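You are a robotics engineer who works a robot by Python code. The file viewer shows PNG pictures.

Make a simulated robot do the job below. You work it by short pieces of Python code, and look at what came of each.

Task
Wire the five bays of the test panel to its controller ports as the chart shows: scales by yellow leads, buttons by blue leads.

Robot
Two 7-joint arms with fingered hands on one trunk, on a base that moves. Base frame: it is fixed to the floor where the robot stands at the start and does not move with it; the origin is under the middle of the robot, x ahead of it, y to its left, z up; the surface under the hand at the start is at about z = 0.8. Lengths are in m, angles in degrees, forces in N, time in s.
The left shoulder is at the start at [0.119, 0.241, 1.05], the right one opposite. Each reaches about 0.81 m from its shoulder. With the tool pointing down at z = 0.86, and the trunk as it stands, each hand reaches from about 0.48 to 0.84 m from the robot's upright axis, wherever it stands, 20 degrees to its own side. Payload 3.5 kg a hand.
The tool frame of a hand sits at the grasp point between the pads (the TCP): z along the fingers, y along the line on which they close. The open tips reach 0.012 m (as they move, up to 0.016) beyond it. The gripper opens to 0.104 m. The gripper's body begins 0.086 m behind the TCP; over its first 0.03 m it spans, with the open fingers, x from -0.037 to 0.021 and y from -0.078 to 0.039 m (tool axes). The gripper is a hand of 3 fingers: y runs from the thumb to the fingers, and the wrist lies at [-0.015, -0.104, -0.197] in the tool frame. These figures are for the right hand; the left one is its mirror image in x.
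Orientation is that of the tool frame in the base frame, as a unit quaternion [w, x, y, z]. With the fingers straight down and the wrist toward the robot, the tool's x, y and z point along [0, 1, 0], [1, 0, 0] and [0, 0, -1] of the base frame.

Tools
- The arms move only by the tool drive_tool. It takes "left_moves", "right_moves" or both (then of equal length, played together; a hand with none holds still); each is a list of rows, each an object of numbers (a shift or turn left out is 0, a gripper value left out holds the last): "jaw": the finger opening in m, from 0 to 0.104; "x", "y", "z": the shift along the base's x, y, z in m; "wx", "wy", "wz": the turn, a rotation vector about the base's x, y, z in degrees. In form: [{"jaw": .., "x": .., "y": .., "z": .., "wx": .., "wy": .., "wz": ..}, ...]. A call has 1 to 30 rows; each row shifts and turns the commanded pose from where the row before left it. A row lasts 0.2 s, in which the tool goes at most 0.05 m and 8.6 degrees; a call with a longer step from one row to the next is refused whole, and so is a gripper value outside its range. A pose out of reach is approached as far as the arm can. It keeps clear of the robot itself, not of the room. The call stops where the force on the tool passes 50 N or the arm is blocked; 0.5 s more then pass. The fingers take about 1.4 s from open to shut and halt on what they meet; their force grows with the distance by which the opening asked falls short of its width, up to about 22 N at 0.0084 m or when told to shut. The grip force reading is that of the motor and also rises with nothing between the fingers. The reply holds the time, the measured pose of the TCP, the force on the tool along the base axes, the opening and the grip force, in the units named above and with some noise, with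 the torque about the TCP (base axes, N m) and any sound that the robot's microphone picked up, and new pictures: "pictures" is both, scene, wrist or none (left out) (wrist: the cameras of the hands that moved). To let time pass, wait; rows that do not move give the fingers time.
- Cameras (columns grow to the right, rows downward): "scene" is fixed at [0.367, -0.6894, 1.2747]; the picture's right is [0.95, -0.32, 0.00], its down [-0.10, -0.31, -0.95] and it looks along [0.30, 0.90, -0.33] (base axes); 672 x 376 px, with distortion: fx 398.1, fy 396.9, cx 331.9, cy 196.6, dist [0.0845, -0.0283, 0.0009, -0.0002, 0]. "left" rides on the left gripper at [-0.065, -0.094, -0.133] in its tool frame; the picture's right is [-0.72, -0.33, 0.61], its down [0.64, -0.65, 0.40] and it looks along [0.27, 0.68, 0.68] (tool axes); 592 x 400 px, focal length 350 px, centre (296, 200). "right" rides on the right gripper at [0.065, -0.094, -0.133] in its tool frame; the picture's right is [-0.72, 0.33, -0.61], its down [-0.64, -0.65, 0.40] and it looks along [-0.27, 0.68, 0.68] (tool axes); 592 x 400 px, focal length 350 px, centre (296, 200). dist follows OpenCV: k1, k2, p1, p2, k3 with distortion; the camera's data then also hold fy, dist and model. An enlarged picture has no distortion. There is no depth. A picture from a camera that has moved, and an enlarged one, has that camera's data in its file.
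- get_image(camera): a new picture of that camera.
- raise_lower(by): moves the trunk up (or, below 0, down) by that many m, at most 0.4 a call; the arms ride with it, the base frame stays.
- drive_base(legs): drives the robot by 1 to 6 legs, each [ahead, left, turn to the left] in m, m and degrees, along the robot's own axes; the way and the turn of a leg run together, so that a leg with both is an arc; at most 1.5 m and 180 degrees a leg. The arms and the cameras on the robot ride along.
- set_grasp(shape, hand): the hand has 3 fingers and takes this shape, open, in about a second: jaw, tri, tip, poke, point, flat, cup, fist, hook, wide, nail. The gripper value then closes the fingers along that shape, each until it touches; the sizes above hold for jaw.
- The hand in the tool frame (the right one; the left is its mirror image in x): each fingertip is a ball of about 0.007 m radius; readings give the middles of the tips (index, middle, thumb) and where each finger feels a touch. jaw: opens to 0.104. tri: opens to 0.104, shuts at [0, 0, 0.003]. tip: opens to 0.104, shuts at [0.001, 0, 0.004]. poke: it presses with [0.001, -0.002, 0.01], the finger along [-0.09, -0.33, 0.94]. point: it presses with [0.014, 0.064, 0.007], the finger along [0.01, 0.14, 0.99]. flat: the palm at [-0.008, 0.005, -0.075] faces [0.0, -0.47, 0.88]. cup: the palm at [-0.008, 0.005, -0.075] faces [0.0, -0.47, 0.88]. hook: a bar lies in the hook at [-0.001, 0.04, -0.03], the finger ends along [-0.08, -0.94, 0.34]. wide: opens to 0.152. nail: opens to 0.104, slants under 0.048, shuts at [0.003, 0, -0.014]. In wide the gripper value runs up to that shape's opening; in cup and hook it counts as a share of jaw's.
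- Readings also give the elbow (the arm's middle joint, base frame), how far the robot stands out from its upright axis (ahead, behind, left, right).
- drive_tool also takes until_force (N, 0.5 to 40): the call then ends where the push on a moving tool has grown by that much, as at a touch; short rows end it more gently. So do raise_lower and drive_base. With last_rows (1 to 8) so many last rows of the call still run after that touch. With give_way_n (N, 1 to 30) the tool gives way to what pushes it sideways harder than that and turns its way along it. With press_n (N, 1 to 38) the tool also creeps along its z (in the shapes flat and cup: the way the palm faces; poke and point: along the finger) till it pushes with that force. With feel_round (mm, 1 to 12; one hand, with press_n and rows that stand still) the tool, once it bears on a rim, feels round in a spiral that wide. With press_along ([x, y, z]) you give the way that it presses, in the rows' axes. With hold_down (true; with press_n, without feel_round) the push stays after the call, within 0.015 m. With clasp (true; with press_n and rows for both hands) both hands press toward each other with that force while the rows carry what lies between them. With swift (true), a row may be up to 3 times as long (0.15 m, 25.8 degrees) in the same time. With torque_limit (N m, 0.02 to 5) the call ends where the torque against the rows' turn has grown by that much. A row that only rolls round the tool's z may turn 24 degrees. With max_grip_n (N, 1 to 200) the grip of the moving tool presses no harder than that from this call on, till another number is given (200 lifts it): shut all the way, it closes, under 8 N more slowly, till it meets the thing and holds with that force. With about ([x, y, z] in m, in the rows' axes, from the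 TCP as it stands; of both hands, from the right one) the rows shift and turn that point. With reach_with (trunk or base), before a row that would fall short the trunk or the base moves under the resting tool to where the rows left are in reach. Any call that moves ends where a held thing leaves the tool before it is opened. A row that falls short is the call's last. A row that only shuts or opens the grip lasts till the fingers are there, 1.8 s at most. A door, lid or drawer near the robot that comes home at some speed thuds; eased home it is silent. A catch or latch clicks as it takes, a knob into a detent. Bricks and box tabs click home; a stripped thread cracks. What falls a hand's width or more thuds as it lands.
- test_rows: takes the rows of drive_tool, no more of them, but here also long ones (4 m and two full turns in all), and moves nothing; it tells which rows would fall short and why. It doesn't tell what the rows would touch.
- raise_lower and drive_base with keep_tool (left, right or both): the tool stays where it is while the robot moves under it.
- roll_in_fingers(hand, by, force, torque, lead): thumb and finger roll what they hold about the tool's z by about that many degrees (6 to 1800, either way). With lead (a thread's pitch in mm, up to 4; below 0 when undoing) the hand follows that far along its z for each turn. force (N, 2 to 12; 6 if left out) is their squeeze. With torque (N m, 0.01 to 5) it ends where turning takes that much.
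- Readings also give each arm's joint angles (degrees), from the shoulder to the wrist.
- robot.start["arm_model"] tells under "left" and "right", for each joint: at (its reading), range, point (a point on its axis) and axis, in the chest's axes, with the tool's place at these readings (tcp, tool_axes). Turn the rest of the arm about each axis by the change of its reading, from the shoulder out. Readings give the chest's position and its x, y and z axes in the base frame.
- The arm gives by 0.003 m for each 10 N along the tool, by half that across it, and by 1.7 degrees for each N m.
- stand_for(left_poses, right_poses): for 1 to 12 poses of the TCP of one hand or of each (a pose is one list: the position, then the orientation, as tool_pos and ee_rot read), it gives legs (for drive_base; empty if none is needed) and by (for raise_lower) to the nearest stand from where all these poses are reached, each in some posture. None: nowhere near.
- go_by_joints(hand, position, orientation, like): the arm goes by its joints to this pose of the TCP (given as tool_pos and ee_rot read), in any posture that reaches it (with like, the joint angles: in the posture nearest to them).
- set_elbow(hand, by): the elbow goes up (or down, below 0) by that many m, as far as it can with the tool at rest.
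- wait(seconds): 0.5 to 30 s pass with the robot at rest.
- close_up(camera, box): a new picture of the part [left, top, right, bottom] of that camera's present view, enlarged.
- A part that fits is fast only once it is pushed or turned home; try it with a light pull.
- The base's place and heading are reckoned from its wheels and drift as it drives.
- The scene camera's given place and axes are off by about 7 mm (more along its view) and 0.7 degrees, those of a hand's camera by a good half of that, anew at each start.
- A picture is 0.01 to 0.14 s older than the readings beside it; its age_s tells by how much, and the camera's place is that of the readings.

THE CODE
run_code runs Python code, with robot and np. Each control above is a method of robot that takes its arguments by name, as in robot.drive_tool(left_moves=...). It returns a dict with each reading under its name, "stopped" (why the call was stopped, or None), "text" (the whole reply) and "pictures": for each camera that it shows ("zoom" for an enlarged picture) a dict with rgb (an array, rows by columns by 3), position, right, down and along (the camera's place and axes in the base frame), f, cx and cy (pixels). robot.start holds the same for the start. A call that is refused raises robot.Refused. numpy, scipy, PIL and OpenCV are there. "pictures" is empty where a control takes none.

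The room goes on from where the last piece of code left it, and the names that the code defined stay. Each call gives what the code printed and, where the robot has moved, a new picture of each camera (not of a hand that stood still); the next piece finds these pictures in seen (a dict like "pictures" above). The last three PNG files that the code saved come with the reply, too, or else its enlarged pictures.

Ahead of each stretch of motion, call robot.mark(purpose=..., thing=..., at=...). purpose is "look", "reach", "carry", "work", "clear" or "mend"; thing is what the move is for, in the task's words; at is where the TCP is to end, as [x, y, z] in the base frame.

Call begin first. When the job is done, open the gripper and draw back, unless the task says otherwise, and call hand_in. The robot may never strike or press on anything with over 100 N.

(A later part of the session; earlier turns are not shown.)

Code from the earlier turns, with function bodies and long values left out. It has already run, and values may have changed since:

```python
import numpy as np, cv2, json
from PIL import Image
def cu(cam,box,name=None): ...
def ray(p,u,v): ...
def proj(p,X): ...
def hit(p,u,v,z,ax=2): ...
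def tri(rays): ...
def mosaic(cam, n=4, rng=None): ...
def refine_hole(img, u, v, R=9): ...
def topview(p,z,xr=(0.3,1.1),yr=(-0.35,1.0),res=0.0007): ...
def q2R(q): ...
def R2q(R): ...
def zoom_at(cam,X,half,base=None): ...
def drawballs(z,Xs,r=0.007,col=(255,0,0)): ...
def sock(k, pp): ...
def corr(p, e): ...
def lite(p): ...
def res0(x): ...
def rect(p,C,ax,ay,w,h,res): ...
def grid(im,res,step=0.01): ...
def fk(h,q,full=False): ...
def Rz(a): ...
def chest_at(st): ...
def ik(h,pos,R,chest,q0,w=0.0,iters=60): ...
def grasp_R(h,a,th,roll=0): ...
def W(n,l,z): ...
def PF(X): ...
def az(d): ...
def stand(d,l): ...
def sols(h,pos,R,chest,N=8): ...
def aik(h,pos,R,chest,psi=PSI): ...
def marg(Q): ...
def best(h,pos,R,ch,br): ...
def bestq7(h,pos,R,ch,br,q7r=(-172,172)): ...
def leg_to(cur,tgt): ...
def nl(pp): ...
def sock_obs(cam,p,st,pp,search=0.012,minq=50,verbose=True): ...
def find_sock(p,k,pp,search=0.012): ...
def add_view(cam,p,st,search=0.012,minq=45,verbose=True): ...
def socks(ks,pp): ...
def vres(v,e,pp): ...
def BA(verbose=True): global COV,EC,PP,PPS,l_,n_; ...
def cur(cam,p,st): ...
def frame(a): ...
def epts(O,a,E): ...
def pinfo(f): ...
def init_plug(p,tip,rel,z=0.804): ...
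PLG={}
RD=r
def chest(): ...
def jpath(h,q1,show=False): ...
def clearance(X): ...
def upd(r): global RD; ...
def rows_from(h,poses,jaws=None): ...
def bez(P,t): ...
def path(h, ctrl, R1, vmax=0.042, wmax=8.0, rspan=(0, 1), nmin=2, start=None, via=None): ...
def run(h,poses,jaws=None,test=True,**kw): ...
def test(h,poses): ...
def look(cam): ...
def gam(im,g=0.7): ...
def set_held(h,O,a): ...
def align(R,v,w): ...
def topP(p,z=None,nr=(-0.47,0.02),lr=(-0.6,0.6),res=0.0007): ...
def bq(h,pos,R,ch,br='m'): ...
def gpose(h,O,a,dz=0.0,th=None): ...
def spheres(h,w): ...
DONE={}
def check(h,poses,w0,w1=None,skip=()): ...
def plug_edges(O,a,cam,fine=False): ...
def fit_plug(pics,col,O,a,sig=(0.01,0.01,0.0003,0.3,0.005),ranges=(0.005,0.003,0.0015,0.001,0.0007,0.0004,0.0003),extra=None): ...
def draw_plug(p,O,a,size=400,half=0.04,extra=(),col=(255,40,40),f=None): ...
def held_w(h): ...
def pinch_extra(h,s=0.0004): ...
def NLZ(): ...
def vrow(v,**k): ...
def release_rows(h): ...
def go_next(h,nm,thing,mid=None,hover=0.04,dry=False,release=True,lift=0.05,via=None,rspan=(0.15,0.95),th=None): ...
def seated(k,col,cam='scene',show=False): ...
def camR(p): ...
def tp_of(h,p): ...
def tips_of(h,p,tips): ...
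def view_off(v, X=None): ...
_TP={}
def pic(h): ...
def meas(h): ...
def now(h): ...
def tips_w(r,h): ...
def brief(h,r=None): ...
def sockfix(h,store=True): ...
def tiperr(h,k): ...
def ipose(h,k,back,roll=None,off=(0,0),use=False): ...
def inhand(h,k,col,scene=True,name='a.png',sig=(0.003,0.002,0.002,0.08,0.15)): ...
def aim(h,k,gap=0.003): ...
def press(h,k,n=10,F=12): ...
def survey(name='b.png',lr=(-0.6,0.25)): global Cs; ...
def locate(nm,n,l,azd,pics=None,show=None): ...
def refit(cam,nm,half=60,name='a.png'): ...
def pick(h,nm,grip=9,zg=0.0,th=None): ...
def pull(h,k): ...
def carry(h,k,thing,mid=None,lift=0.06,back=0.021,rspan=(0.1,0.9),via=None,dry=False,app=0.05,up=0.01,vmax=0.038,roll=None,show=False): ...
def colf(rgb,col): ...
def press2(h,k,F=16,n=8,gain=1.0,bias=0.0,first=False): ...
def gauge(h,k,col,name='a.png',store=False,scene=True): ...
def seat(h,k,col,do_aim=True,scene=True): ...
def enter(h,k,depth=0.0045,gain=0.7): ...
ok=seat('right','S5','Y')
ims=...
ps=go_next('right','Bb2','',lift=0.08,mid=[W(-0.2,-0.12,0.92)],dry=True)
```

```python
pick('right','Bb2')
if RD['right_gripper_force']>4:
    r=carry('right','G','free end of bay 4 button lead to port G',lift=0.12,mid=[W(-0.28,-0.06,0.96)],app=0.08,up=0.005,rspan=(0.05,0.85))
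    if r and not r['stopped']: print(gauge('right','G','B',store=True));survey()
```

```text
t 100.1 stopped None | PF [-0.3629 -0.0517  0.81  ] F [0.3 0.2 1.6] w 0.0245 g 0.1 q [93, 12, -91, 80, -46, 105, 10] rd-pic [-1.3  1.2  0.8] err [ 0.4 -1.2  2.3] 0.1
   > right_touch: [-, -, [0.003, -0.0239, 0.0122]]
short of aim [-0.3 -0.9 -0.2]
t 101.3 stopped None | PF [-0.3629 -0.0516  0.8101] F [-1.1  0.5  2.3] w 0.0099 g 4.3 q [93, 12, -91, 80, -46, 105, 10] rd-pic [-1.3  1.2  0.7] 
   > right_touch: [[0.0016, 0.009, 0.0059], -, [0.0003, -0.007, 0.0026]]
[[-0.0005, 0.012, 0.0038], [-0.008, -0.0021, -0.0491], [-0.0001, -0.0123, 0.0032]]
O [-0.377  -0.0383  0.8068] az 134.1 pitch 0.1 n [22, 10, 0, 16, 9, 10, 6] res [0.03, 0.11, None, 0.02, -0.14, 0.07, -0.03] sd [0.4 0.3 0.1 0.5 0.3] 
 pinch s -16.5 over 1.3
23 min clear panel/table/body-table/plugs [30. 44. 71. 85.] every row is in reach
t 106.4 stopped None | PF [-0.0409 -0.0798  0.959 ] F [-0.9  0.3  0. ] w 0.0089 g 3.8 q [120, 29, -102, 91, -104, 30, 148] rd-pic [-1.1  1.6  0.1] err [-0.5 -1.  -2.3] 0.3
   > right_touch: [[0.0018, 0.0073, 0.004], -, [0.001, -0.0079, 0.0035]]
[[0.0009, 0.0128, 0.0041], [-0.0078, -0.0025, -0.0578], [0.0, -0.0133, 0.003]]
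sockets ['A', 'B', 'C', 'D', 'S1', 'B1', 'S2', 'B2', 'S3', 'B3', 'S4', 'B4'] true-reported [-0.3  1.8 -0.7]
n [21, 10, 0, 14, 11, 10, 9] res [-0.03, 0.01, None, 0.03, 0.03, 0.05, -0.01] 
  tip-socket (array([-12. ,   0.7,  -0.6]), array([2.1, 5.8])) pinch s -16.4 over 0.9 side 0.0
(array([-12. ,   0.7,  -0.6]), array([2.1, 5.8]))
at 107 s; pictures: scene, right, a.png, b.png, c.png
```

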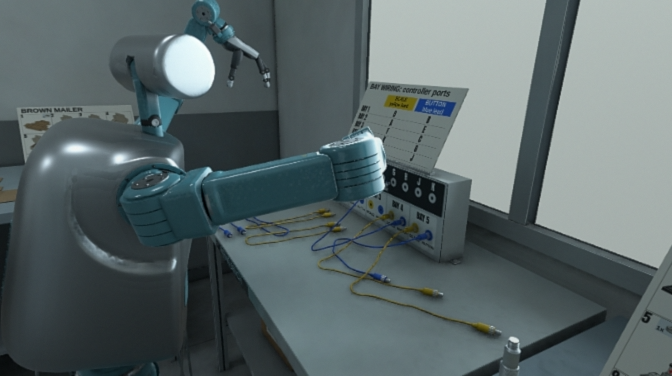

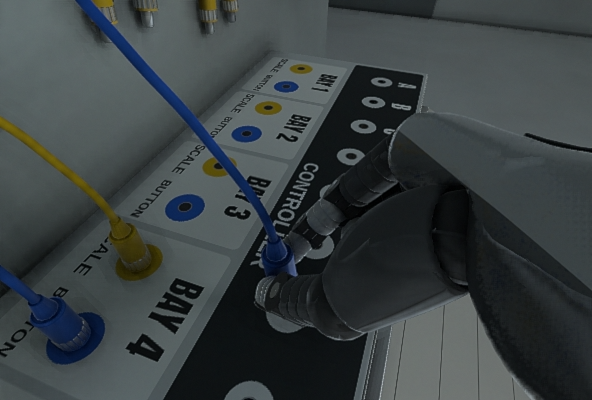

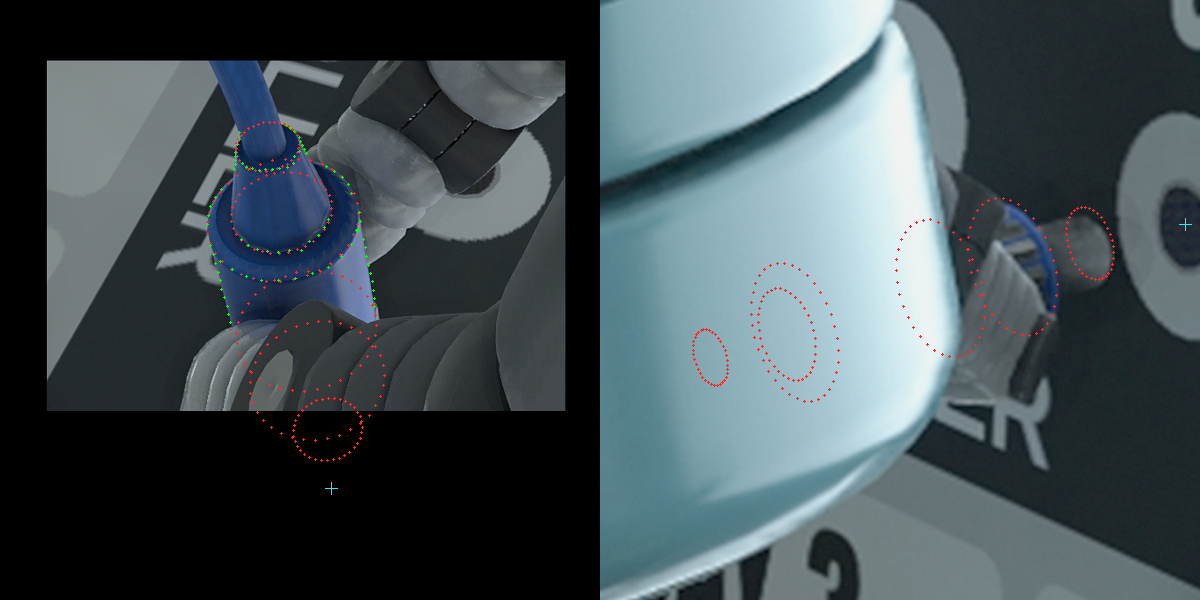

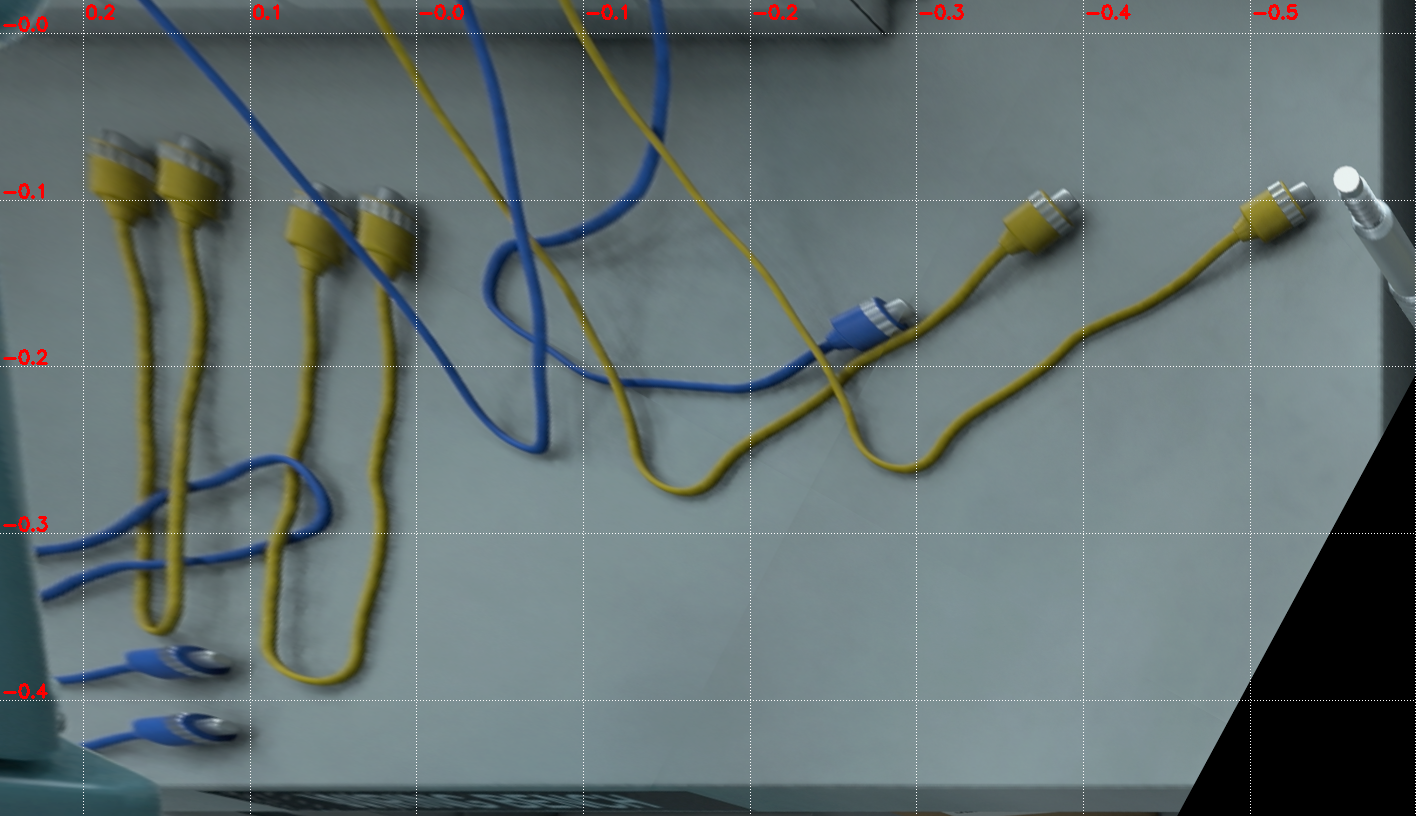

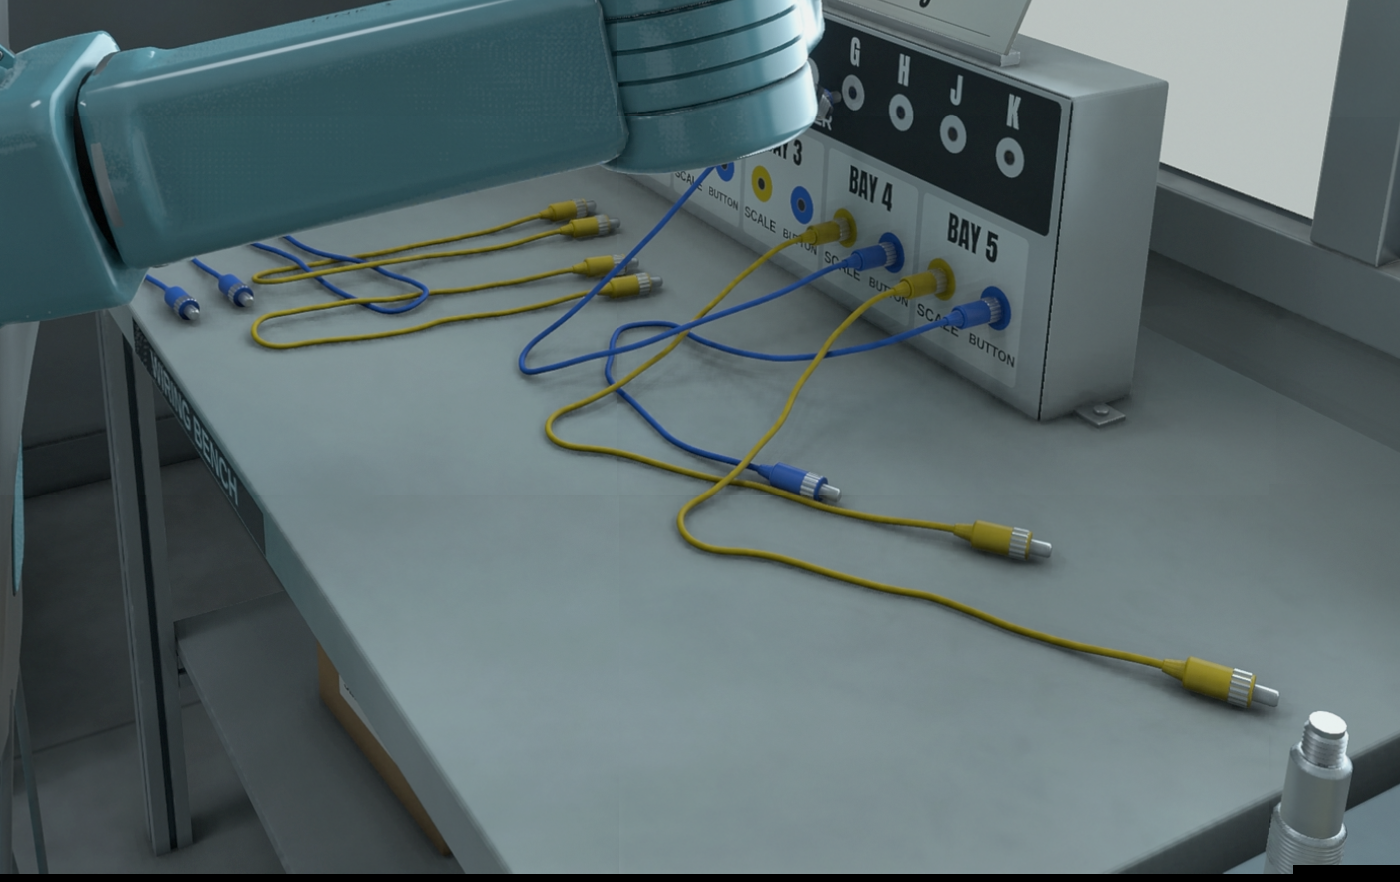

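```python
ok=seat('right','G','B');print(ok)
```

```text
t 108.3 stopped None | PF [-0.0303 -0.078   0.9618] F [ 0.1 -0.1  0.8] w 0.0096 g 3.7 q [120, 26, -100, 84, -92, 34, 140] rd-pic [-1.6  1.1  2.6] err [ 1.4  1.5 -0.8] 0.3
   > right_touch: [[0.0009, 0.0071, 0.0043], -, [0.0005, -0.007, 0.003]]
sockets ['A', 'B', 'C', 'D', 'S1', 'B1', 'S2', 'B2', 'S3', 'B3', 'S4', 'B4'] true-reported [-0.8  0.4  0.5]
n [20, 10, 0, 15, 11, 11, 9] res [-0.02, 0.05, None, 0.03, -0.02, 0.06, -0.01] 
  tip-socket (array([-2.1, -0. ,  0.8]), array([-0.2,  1.3])) pinch s -16.2 over 1.2 side -0.1
t 110.3 stopped None | PF [-0.0245 -0.0777  0.963 ] F [-4.5  0.6 -0.1] w 0.0092 g 9.1 q [120, 25, -99, 82, -91, 35, 138] rd-pic [-0.9  0.9  0.6] 
   > right_touch: [[0.0013, 0.0079, 0.004], -, [0.0008, -0.006, 0.0028]]
(array([3.6, 0.3, 2. ]), array([-0.1,  1.2]))
sockets ['A', 'B', 'C', 'D', 'E', 'S1', 'B1', 'S2', 'B2', 'S3', 'B3', 'S4', 'B4'] true-reported [-0.5  0.5 -0. ]
n [14, 10, 0, 16, 9, 11, 8] res [-0.01, 0.0, None, 0.02, 0.02, 0.02, -0.02] 
  tip-socket (array([ 2.8, -0.6,  0.5]), array([-3.8, -0.4])) pinch s -14.9 over 0.7 side 0.2
t 112.4 stopped None | PF [-0.0157 -0.0788  0.9638] F [-10.3   0.8  -1.4] w 0.0096 g 20.1 q [119, 24, -98, 78, -88, 35, 134] rd-pic [-0.1  0.5  0.4] 
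   > right_touch: [[0.002, 0.0082, 0.0041], -, [0.0014, -0.0069, 0.0028]]
   > heard: snap
[[0.0025, 0.012, 0.005], [-0.0094, -0.0022, -0.0591], [0.002, -0.0122, 0.0031]]
sockets ['A', 'B', 'C', 'D', 'E', 'H', 'S1', 'B1', 'S2', 'B2', 'S3', 'B3', 'S4', 'B4'] true-reported [-0.5  0.8 -1.2]
n [13, 10, 0, 15, 9, 11, 10] res [-0.01, -0.03, None, -0.01, 0.01, 0.03, -0.02] 
  tip-socket (array([10.3, -0.5,  0.4]), array([-0.9,  0. ])) pinch s -14.8 over -0.3 side 0.1
t 113.7 stopped None | PF [-0.0193 -0.0797  0.9619] F [ 5.1  3.1 -1.2] w 0.0092 g 20.0 q [119, 25, -99, 80, -90, 35, 136] rd-pic [-1.   1.6  2.1] 
   > right_touch: [[0.0002, 0.0076, 0.0045], -, [0.0004, -0.0054, 0.0029]]
pull moved [-4.6  0.1 -0.2] [[0.0005, 0.0128, 0.0036], [-0.0094, -0.0022, -0.0591], [-0.0011, -0.0111, 0.0028]]
True
at 114 s; pictures: scene, right, b.png, c.png, a.png
```

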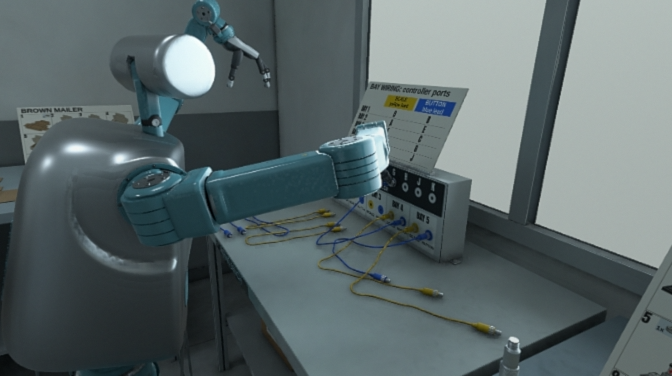

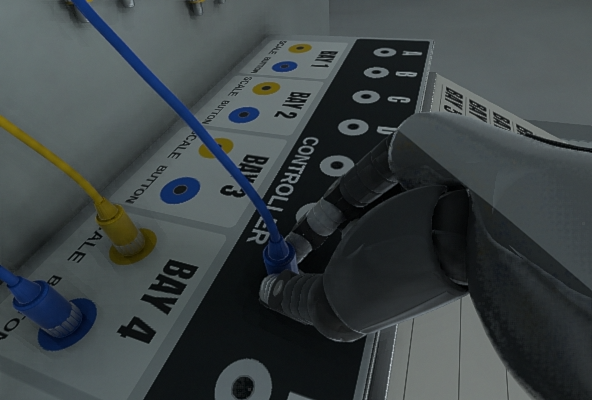

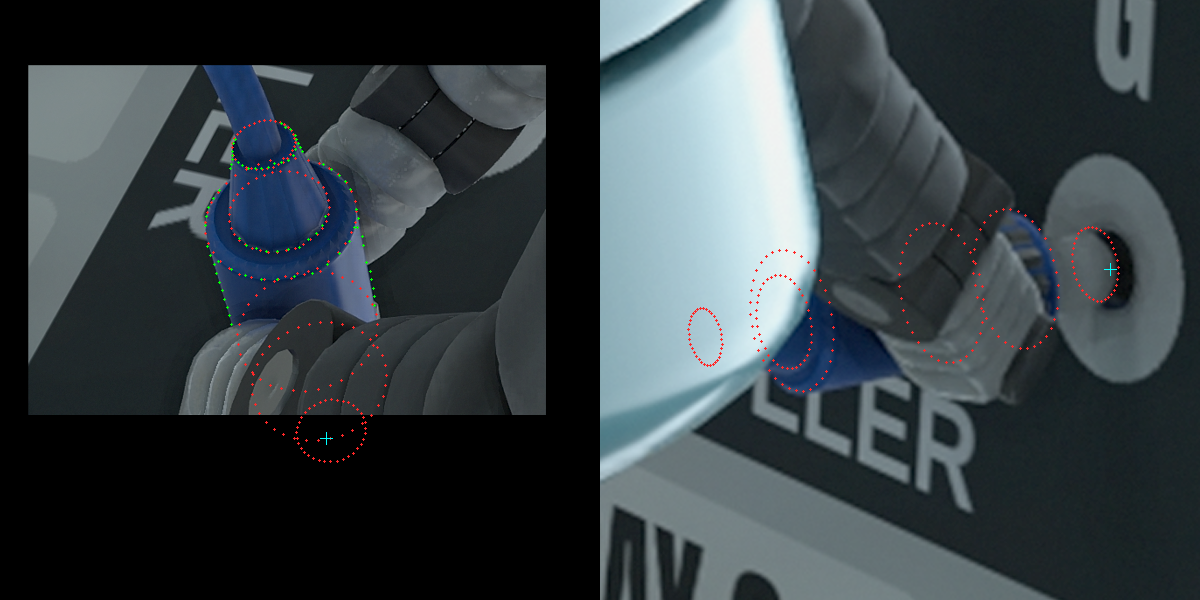

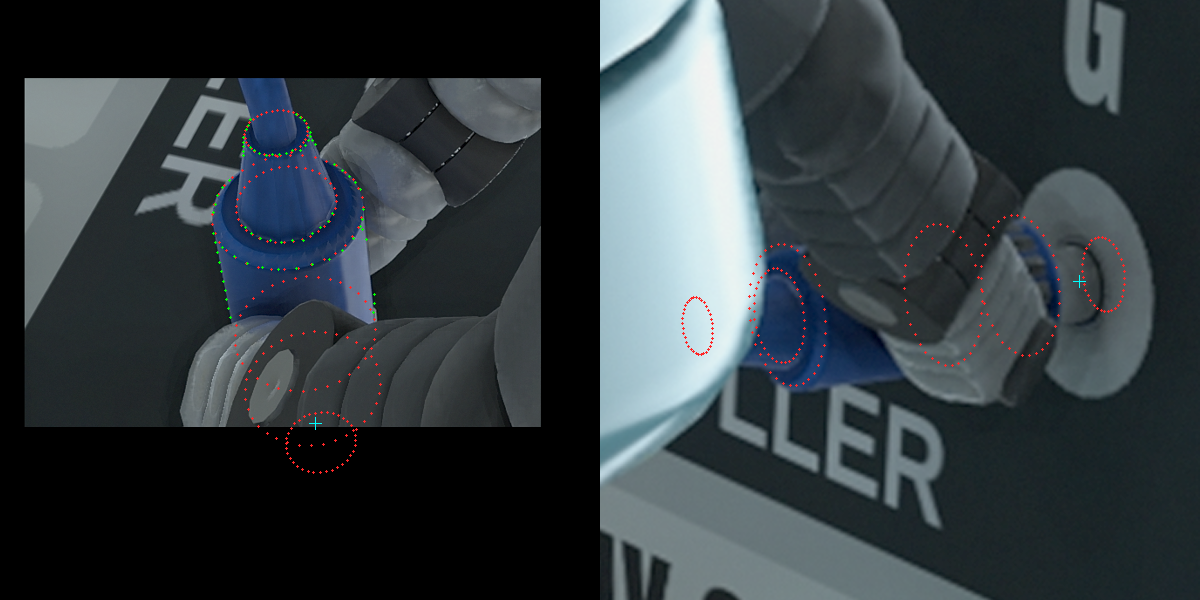

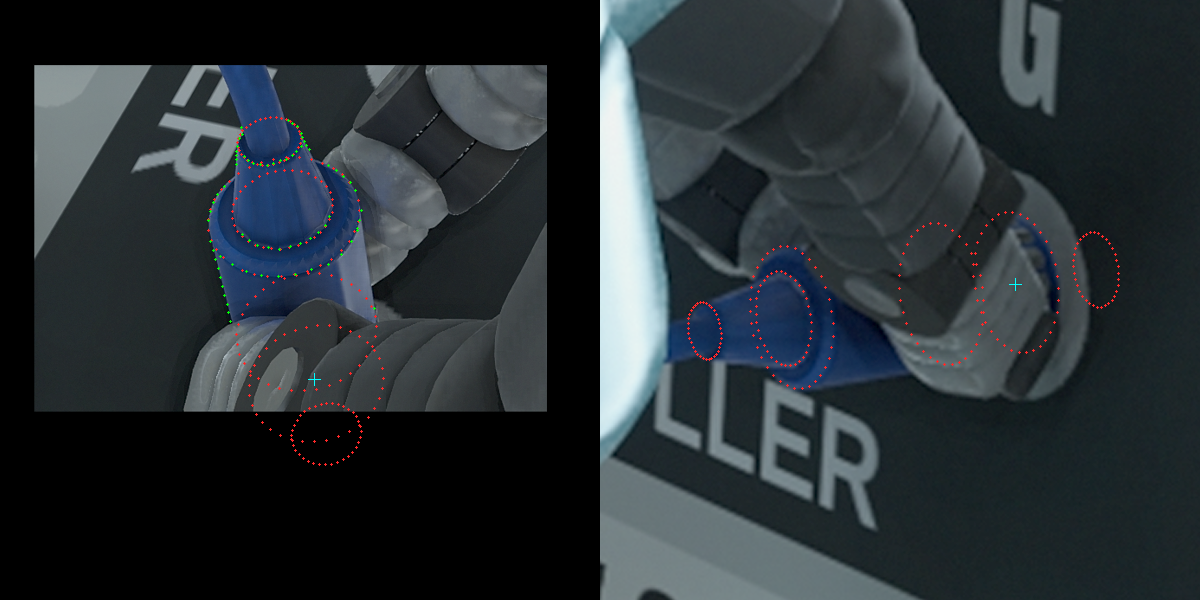

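```python
DONE['G']='Bb2'
Cs=cur('scene',mosaic('scene',4,(340,280,520,376)),0);im=locate('Y1b',-0.114,-0.515,-57)
ps=go_next('right','Y1b','',lift=0.05,mid=[W(-0.13,-0.25,1.0)],dry=True);t=test('right',ps);print(t)
if 'every row' in t:
    r=go_next('right','Y1b','free end of the bay 5 scale lead',lift=0.05,mid=[W(-0.13,-0.25,1.0)]);refit('right','Y1b');Image.fromarray(seated('G','B')).save('b.png')
```

```text
Y1b O [-0.1041 -0.53    0.805 ] az -57.9 pitch -0.0 n [24, 10, 9, 8, 0, 0, 0] res [0.05, 0.1, -0.05, -0.1, None, None, None] sd [0.2 0.5 0.3 1.1 0.2]
16 min clear panel/table/body-table/plugs [53. 40. 68. 35.] every row is in reach
every row is in reach
right fingertips at the last pose, as now bent (base frame): [[0.85, -0.168, 0.847], [0.812, -0.147, 0.895], [0.833, -0.184, 0.849]]
16 min clear panel/table/body-table/plugs [53. 40. 68. 35.] every row is in reach
opened 0.0266 None None
t 119.4 stopped None | PF [-0.118  -0.5143  0.8491] F [-0.5 -0.4  0. ] w 0.0266 g 0.0 q [49, 71, -34, 111, -150, 55, 173] rd-pic [-0.6 -0.2  1.2] err [-2.7 -2.1  0.5] 0.4
Y1b O [-0.104  -0.5309  0.8051] az -58.2 pitch 0.3 n [18, 10, 9, 16, 10, 11, 10] res [0.0, 0.03, 0.02, 0.01, -0.07, 0.01, 0.07] sd [0.5 0.3 0.2 0.3 0.3] moved [ 0.2 -0.9  0.1]
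G front to socket [ 0.1 -0.1 -0.1] [24, 10, 11, 15, 0, 0, 0]
at 119 s; pictures: scene, right, a.png, b.png
```

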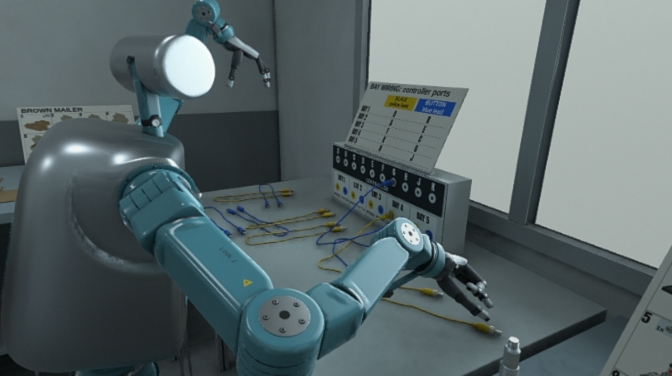

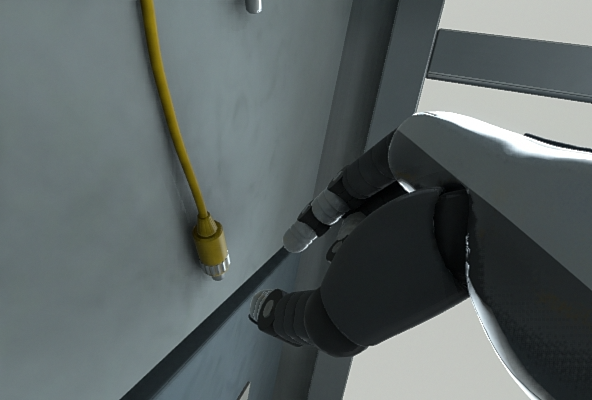

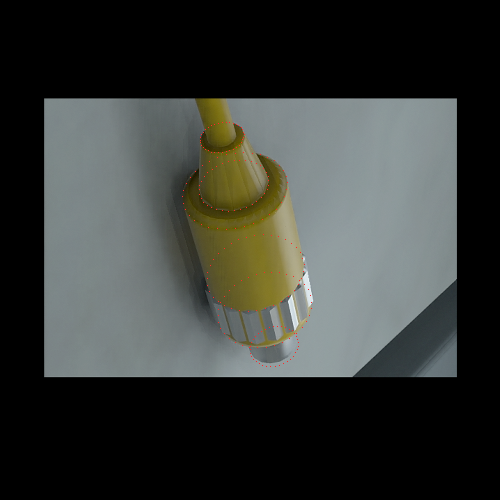

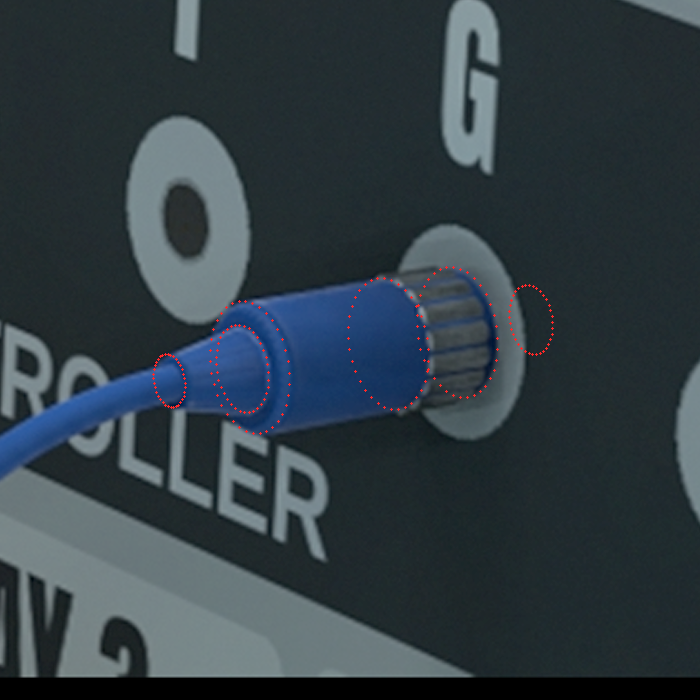

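```python
print('elbow',PF(np.array(RD['right_elbow'])));f=PLG['Y1b'];p,R=gpose('right',f['O'],f['a']);t=test('right',path('right',[p],R));print(t)
a=aik('right',p,R,chest());i=np.abs(a['p'][:,6]-171).argmin();print(a['p'][i].round(),PF(a['el'][i]))
if 'every row' in t and PF(a['el'][i])[2]>0.9:
    pick('right','Y1b')
    if RD['right_gripper_force']>4:
        r=carry('right','H','free end of bay 5 scale lead to port H',lift=0.12,mid=[W(-0.14,-0.35,0.98),W(-0.1,-0.15,0.98)],app=0.04,up=0.005,rspan=(0.05,0.8))
        if r and not r['stopped']: print(gauge('right','H','Y',store=True));survey()
```

```text
elbow [-0.5345 -0.5638  0.9681]
every row is in reach
right fingertips at the last pose, as now bent (base frame): [[0.859, -0.161, 0.807], [0.818, -0.152, 0.848], [0.827, -0.189, 0.808]]
[  38.   63.  -24.  108. -157.   54.  169.] [-0.5391 -0.5468  0.9237]
t 120.5 stopped None | PF [-0.1154 -0.512   0.8094] F [ 0.1 -0.2  2.3] w 0.0266 g 0.0 q [39, 63, -26, 108, -157, 54, 170] rd-pic [0.2 0.7 0.2] err [-0.3  1.   0.7] 0.3
   > right_touch: [[0.0027, 0.0232, 0.0136], -, -]
short of aim [-0.5 -2.   0.2]
t 121.9 stopped None | PF [-0.1152 -0.512   0.8092] F [ 0.6 -0.5  4.1] w 0.0112 g 9.0 q [39, 63, -26, 108, -157, 54, 170] rd-pic [0.1 0.7 0.3] 
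   > right_touch: [[0.0024, 0.0092, 0.007], -, [0.0006, -0.0078, 0.0011]]
[[0.0011, 0.0124, 0.0043], [-0.0096, -0.0039, -0.0501], [0.0, -0.0132, 0.0019]]
O [-0.1055 -0.5294  0.8059] az -60.4 pitch -0.1 n [11, 8, 0, 16, 10, 11, 11] res [-0.0, 0.06, None, 0.03, -0.17, 0.06, 0.02] sd [0.5 0.3 0.1 0.5 0.3] 
 pinch s -17.9 over 0.9
17 min clear panel/table/body-table/plugs [30. 49. 77. 13.] every row is in reach
t 125.8 stopped None | PF [-0.0407 -0.1295  0.9608] F [ 0.3 -0.2 -0.8] w 0.0104 g 4.5 q [78, 23, -38, 93, -120, 68, 117] rd-pic [-0.4  0.9  1.7] err [ 0.2  0.4 -0.5] 0.3
   > right_touch: [[0.0011, 0.0056, 0.0045], -, [-0.0002, -0.0083, 0.0028]]
[[0.0015, 0.0113, 0.0047], [-0.0079, -0.0031, -0.0557], [0.0006, -0.0134, 0.0029]]
sockets ['A', 'B', 'C', 'D', 'E', 'S1', 'B1', 'S2', 'B2', 'S3', 'B3', 'S4', 'B4', 'S5'] true-reported [ 0.9 -0.2 -0.1]
n [21, 10, 0, 15, 9, 10, 8] res [-0.03, 0.0, None, 0.03, 0.03, 0.06, 0.0] 
  tip-socket (array([-9.5, -0.2,  1.4]), array([0.8, 5.4])) pinch s -17.6 over 0.7 side -0.0
(array([-9.5, -0.2,  1.4]), array([0.8, 5.4]))
at 129 s; pictures: scene, right, a.png, b.png, c.png
```

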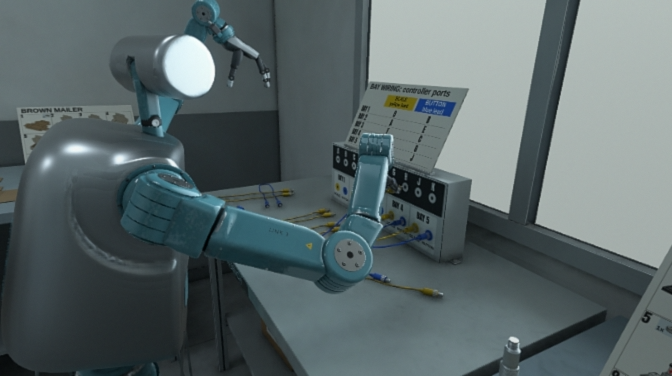

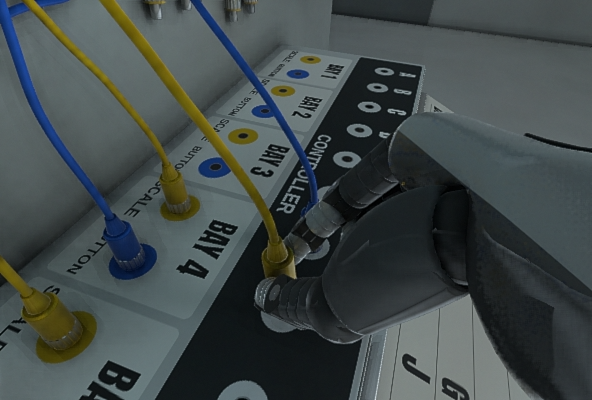

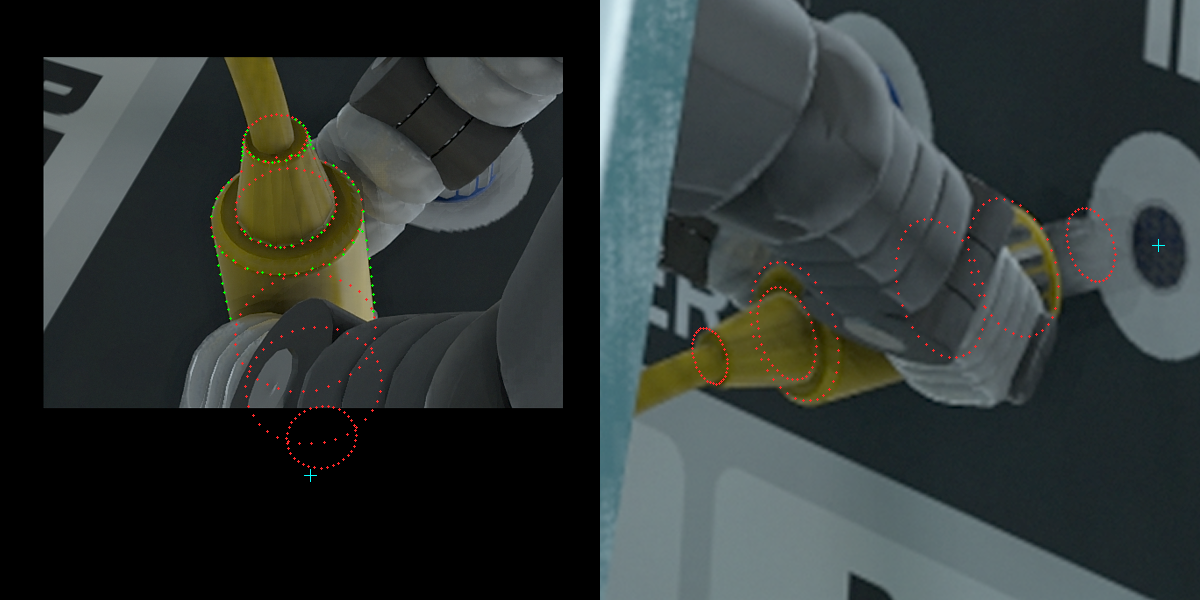

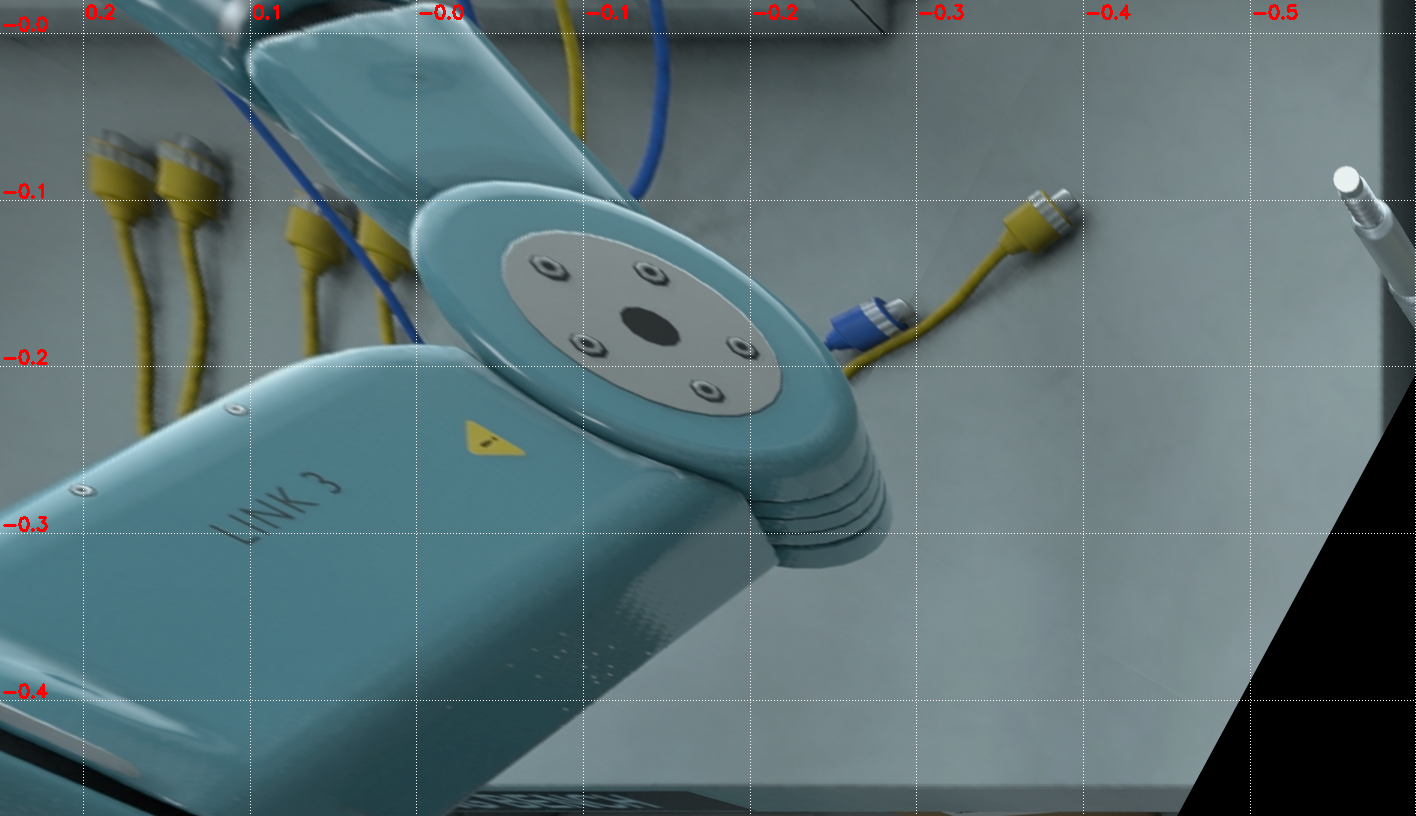

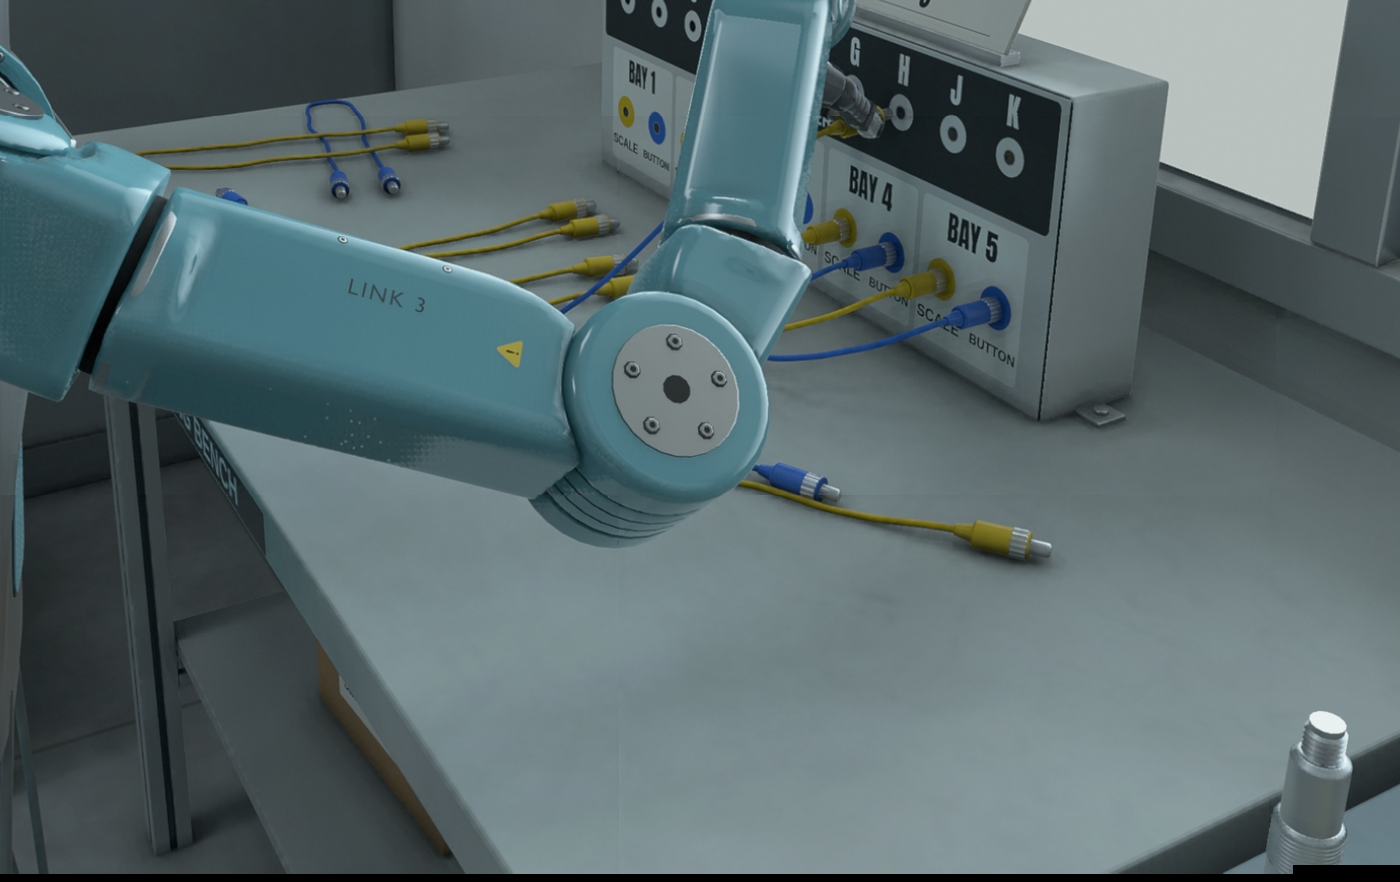

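```python
_TP.clear();print(gauge('right','H','Y'));print('elbow',PF(np.array(RD['right_elbow'])))
ok=seat('right','H','Y');print(ok);print('elbow',PF(np.array(RD['right_elbow'])))
```

```text
sockets ['A', 'B', 'C', 'D', 'E', 'S1', 'B1', 'S2', 'B2', 'S3', 'B3', 'S4', 'B4', 'S5'] true-reported [ 1.  0. -0.]
n [20, 10, 0, 15, 9, 10, 9] res [-0.01, 0.01, None, 0.02, -0.09, 0.05, -0.02] 
  tip-socket (array([-9.5, -0.1,  1.5]), array([0.9, 5.5])) pinch s -17.6 over 0.6 side 0.1
(array([-9.5, -0.1,  1.5]), array([0.9, 5.5]))
elbow [-0.3525 -0.3898  0.944 ]
t 129.9 stopped None | PF [-0.0332 -0.1277  0.9626] F [-0.3 -0.5  0.3] w 0.0087 g 4.0 q [82, 21, -38, 87, -118, 72, 117] rd-pic [-2.2 -0.1  0.5] err [0.8 1.4 0.5] 0.3
   > right_touch: [[0.0009, 0.0074, 0.005], -, [-0.0002, -0.0089, 0.0033]]
sockets ['A', 'B', 'C', 'D', 'E', 'S1', 'B1', 'S2', 'B2', 'S3', 'B3', 'S4', 'B4', 'S5'] true-reported [ 0.1 -1.1 -0.2]
n [22, 10, 0, 15, 11, 11, 8] res [-0.04, 0.01, None, 0.01, 0.0, 0.03, 0.01] 
  tip-socket (array([-2.6,  0.5,  0.7]), array([0.2, 0.8])) pinch s -18.3 over 1.0 side -0.4
t 132.2 stopped None | PF [-0.0269 -0.1289  0.9619] F [-2.8  1.  -0.4] w 0.0101 g 9.2 q [82, 20, -38, 85, -118, 72, 116] rd-pic [-1.5 -0.3  2. ] 
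   > right_touch: [[0.0009, 0.0056, 0.0041], -, [0.002, -0.0081, 0.0031]]
(array([ 3.7, -0.7,  0.1]), array([0.1, 0.9]))
sockets ['A', 'B', 'C', 'D', 'E', 'S1', 'B1', 'S2', 'B2', 'S3', 'B3', 'S4', 'B4', 'S5'] true-reported [-0.1 -0.3 -0.2]
n [19, 10, 0, 15, 10, 10, 10] res [0.0, 0.02, None, 0.03, 0.02, 0.06, -0.03] 
  tip-socket (array([ 1.5, -0.9,  0.7]), array([-0.9,  2.3])) pinch s -16.7 over 0.7 side 0.4
not entered
False
elbow [-0.338  -0.3709  0.9579]
at 132 s; pictures: scene, right, a.png, b.png, c.png
```

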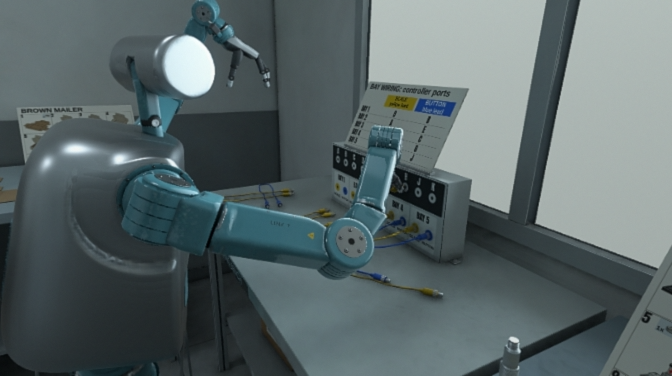

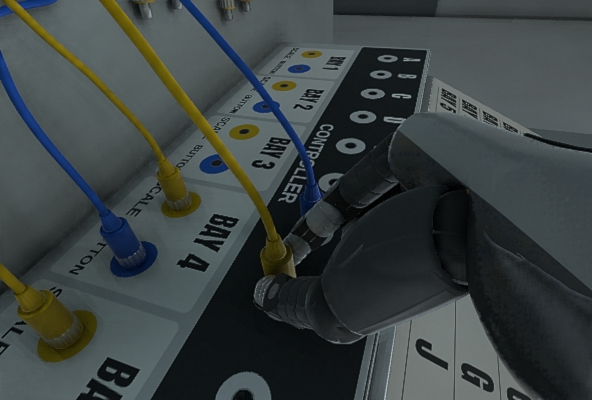

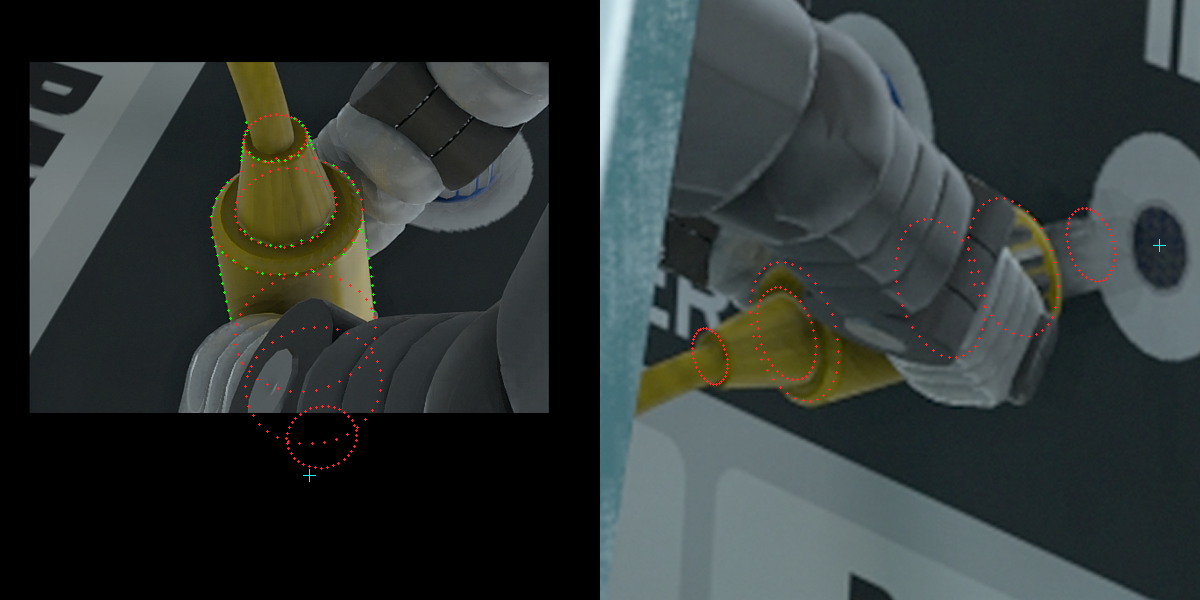

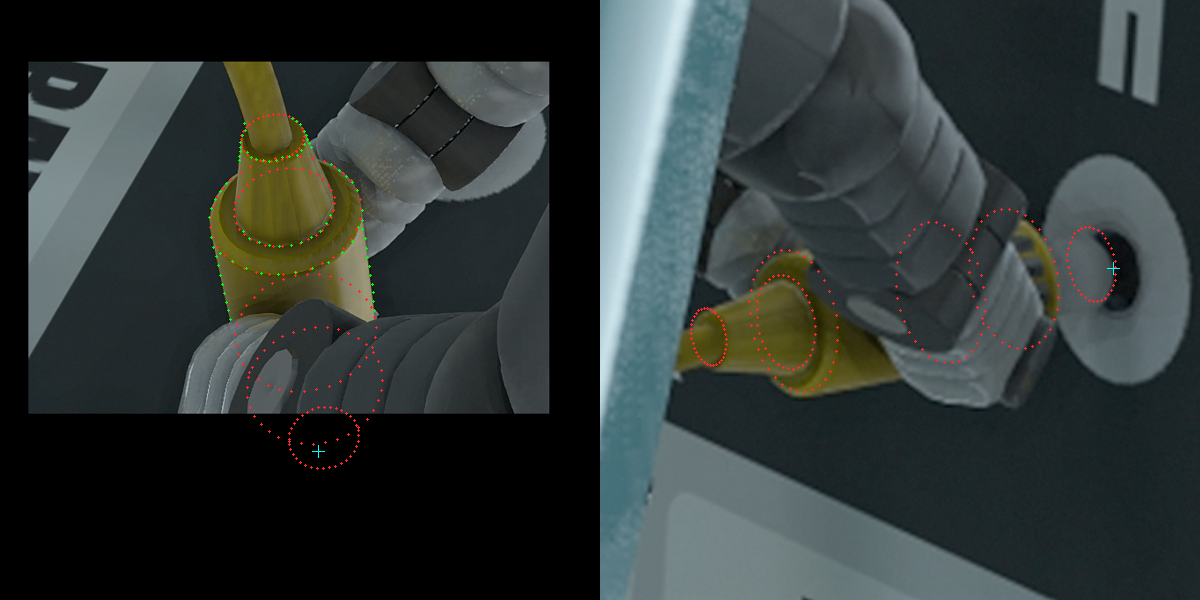

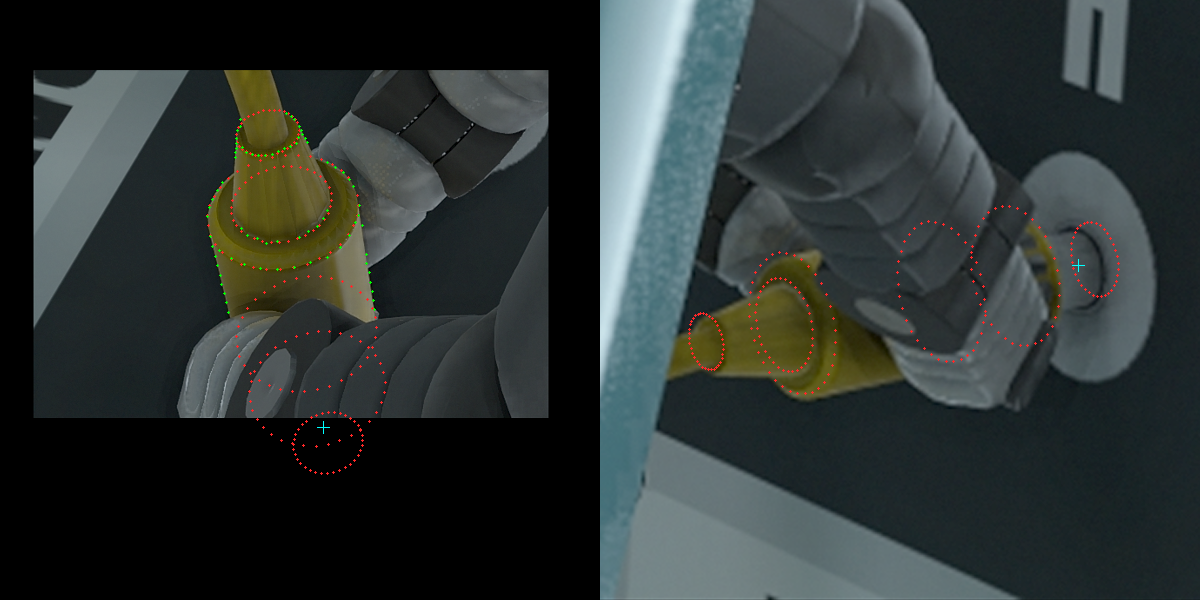

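```python
def home(h,k,col,scene=True,first=True):
    for i in range(3):
        r=press2(h,k,F=16+i,bias=0.0008 if(i==0 and first) else 0,first=(i==0 and first));e,an=gauge(h,k,col,scene=scene)
        if 'snap' in r['text']: break
        if np.abs(an).max()>9: print('cocked');return False
    else: print('no snap');return False
    pull(h,k);return True
def seat(h,k,col,do_aim=True,scene=True):
    if do_aim:
        r=aim(h,k)
        if r['stopped']: return False
        e,an=gauge(h,k,col,'b.png',True,scene)
        if np.hypot(e[1],e[2])>2.6 or e[0]>-0.7: print('aim off');return False
    r=enter(h,k,0.0055);e,an=gauge(h,k,col,'c.png',scene=scene)
    if e[0]<1.2 or np.hypot(e[1],e[2])>1.5 or np.abs(an).max()>7: print('not entered');return False
    return home(h,k,col,scene)
print(home('right','H','Y'))
```

```text
t 134.2 stopped None | PF [-0.0183 -0.1292  0.9629] F [-9.3  1.6 -0.5] w 0.0097 g 20.0 q [84, 19, -38, 81, -117, 71, 114] rd-pic [-0.9  0.8  2. ] 
   > right_touch: [[0.0006, 0.007, 0.0041], -, [0.001, -0.0086, 0.0014]]
   > heard: snap
[[0.001, 0.0106, 0.0041], [-0.0078, -0.0018, -0.0585], [0.0014, -0.0128, 0.0026]]
sockets ['A', 'B', 'C', 'D', 'E', 'F', 'J', 'S1', 'B1', 'S2', 'S3', 'B3', 'S4', 'B4', 'S5'] true-reported [ 0.2 -0.1  0.2]
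n [15, 10, 0, 15, 11, 11, 10] res [-0.02, 0.02, None, 0.01, 0.04, 0.04, -0.01] 
  tip-socket (array([ 9.3, -0.8,  0.6]), array([-1.5, -0.7])) pinch s -15.4 over 0.9 side 0.2
t 135.3 stopped None | PF [-0.018  -0.1309  0.9614] F [ 2.3  1.5 -1.6] w 0.0086 g 20.2 q [83, 20, -38, 83, -117, 71, 115] rd-pic [-2.4  0.9  1.6] 
   > right_touch: [[0.0002, 0.0073, 0.0038], -, [-0.0005, -0.0086, 0.0028]]
pull moved [-1.2 -1.6 -1.9] [[0.0005, 0.0113, 0.004], [-0.0078, -0.0018, -0.0585], [-0.0011, -0.013, 0.0039]]
True
at 136 s; pictures: scene, right, a.png
```

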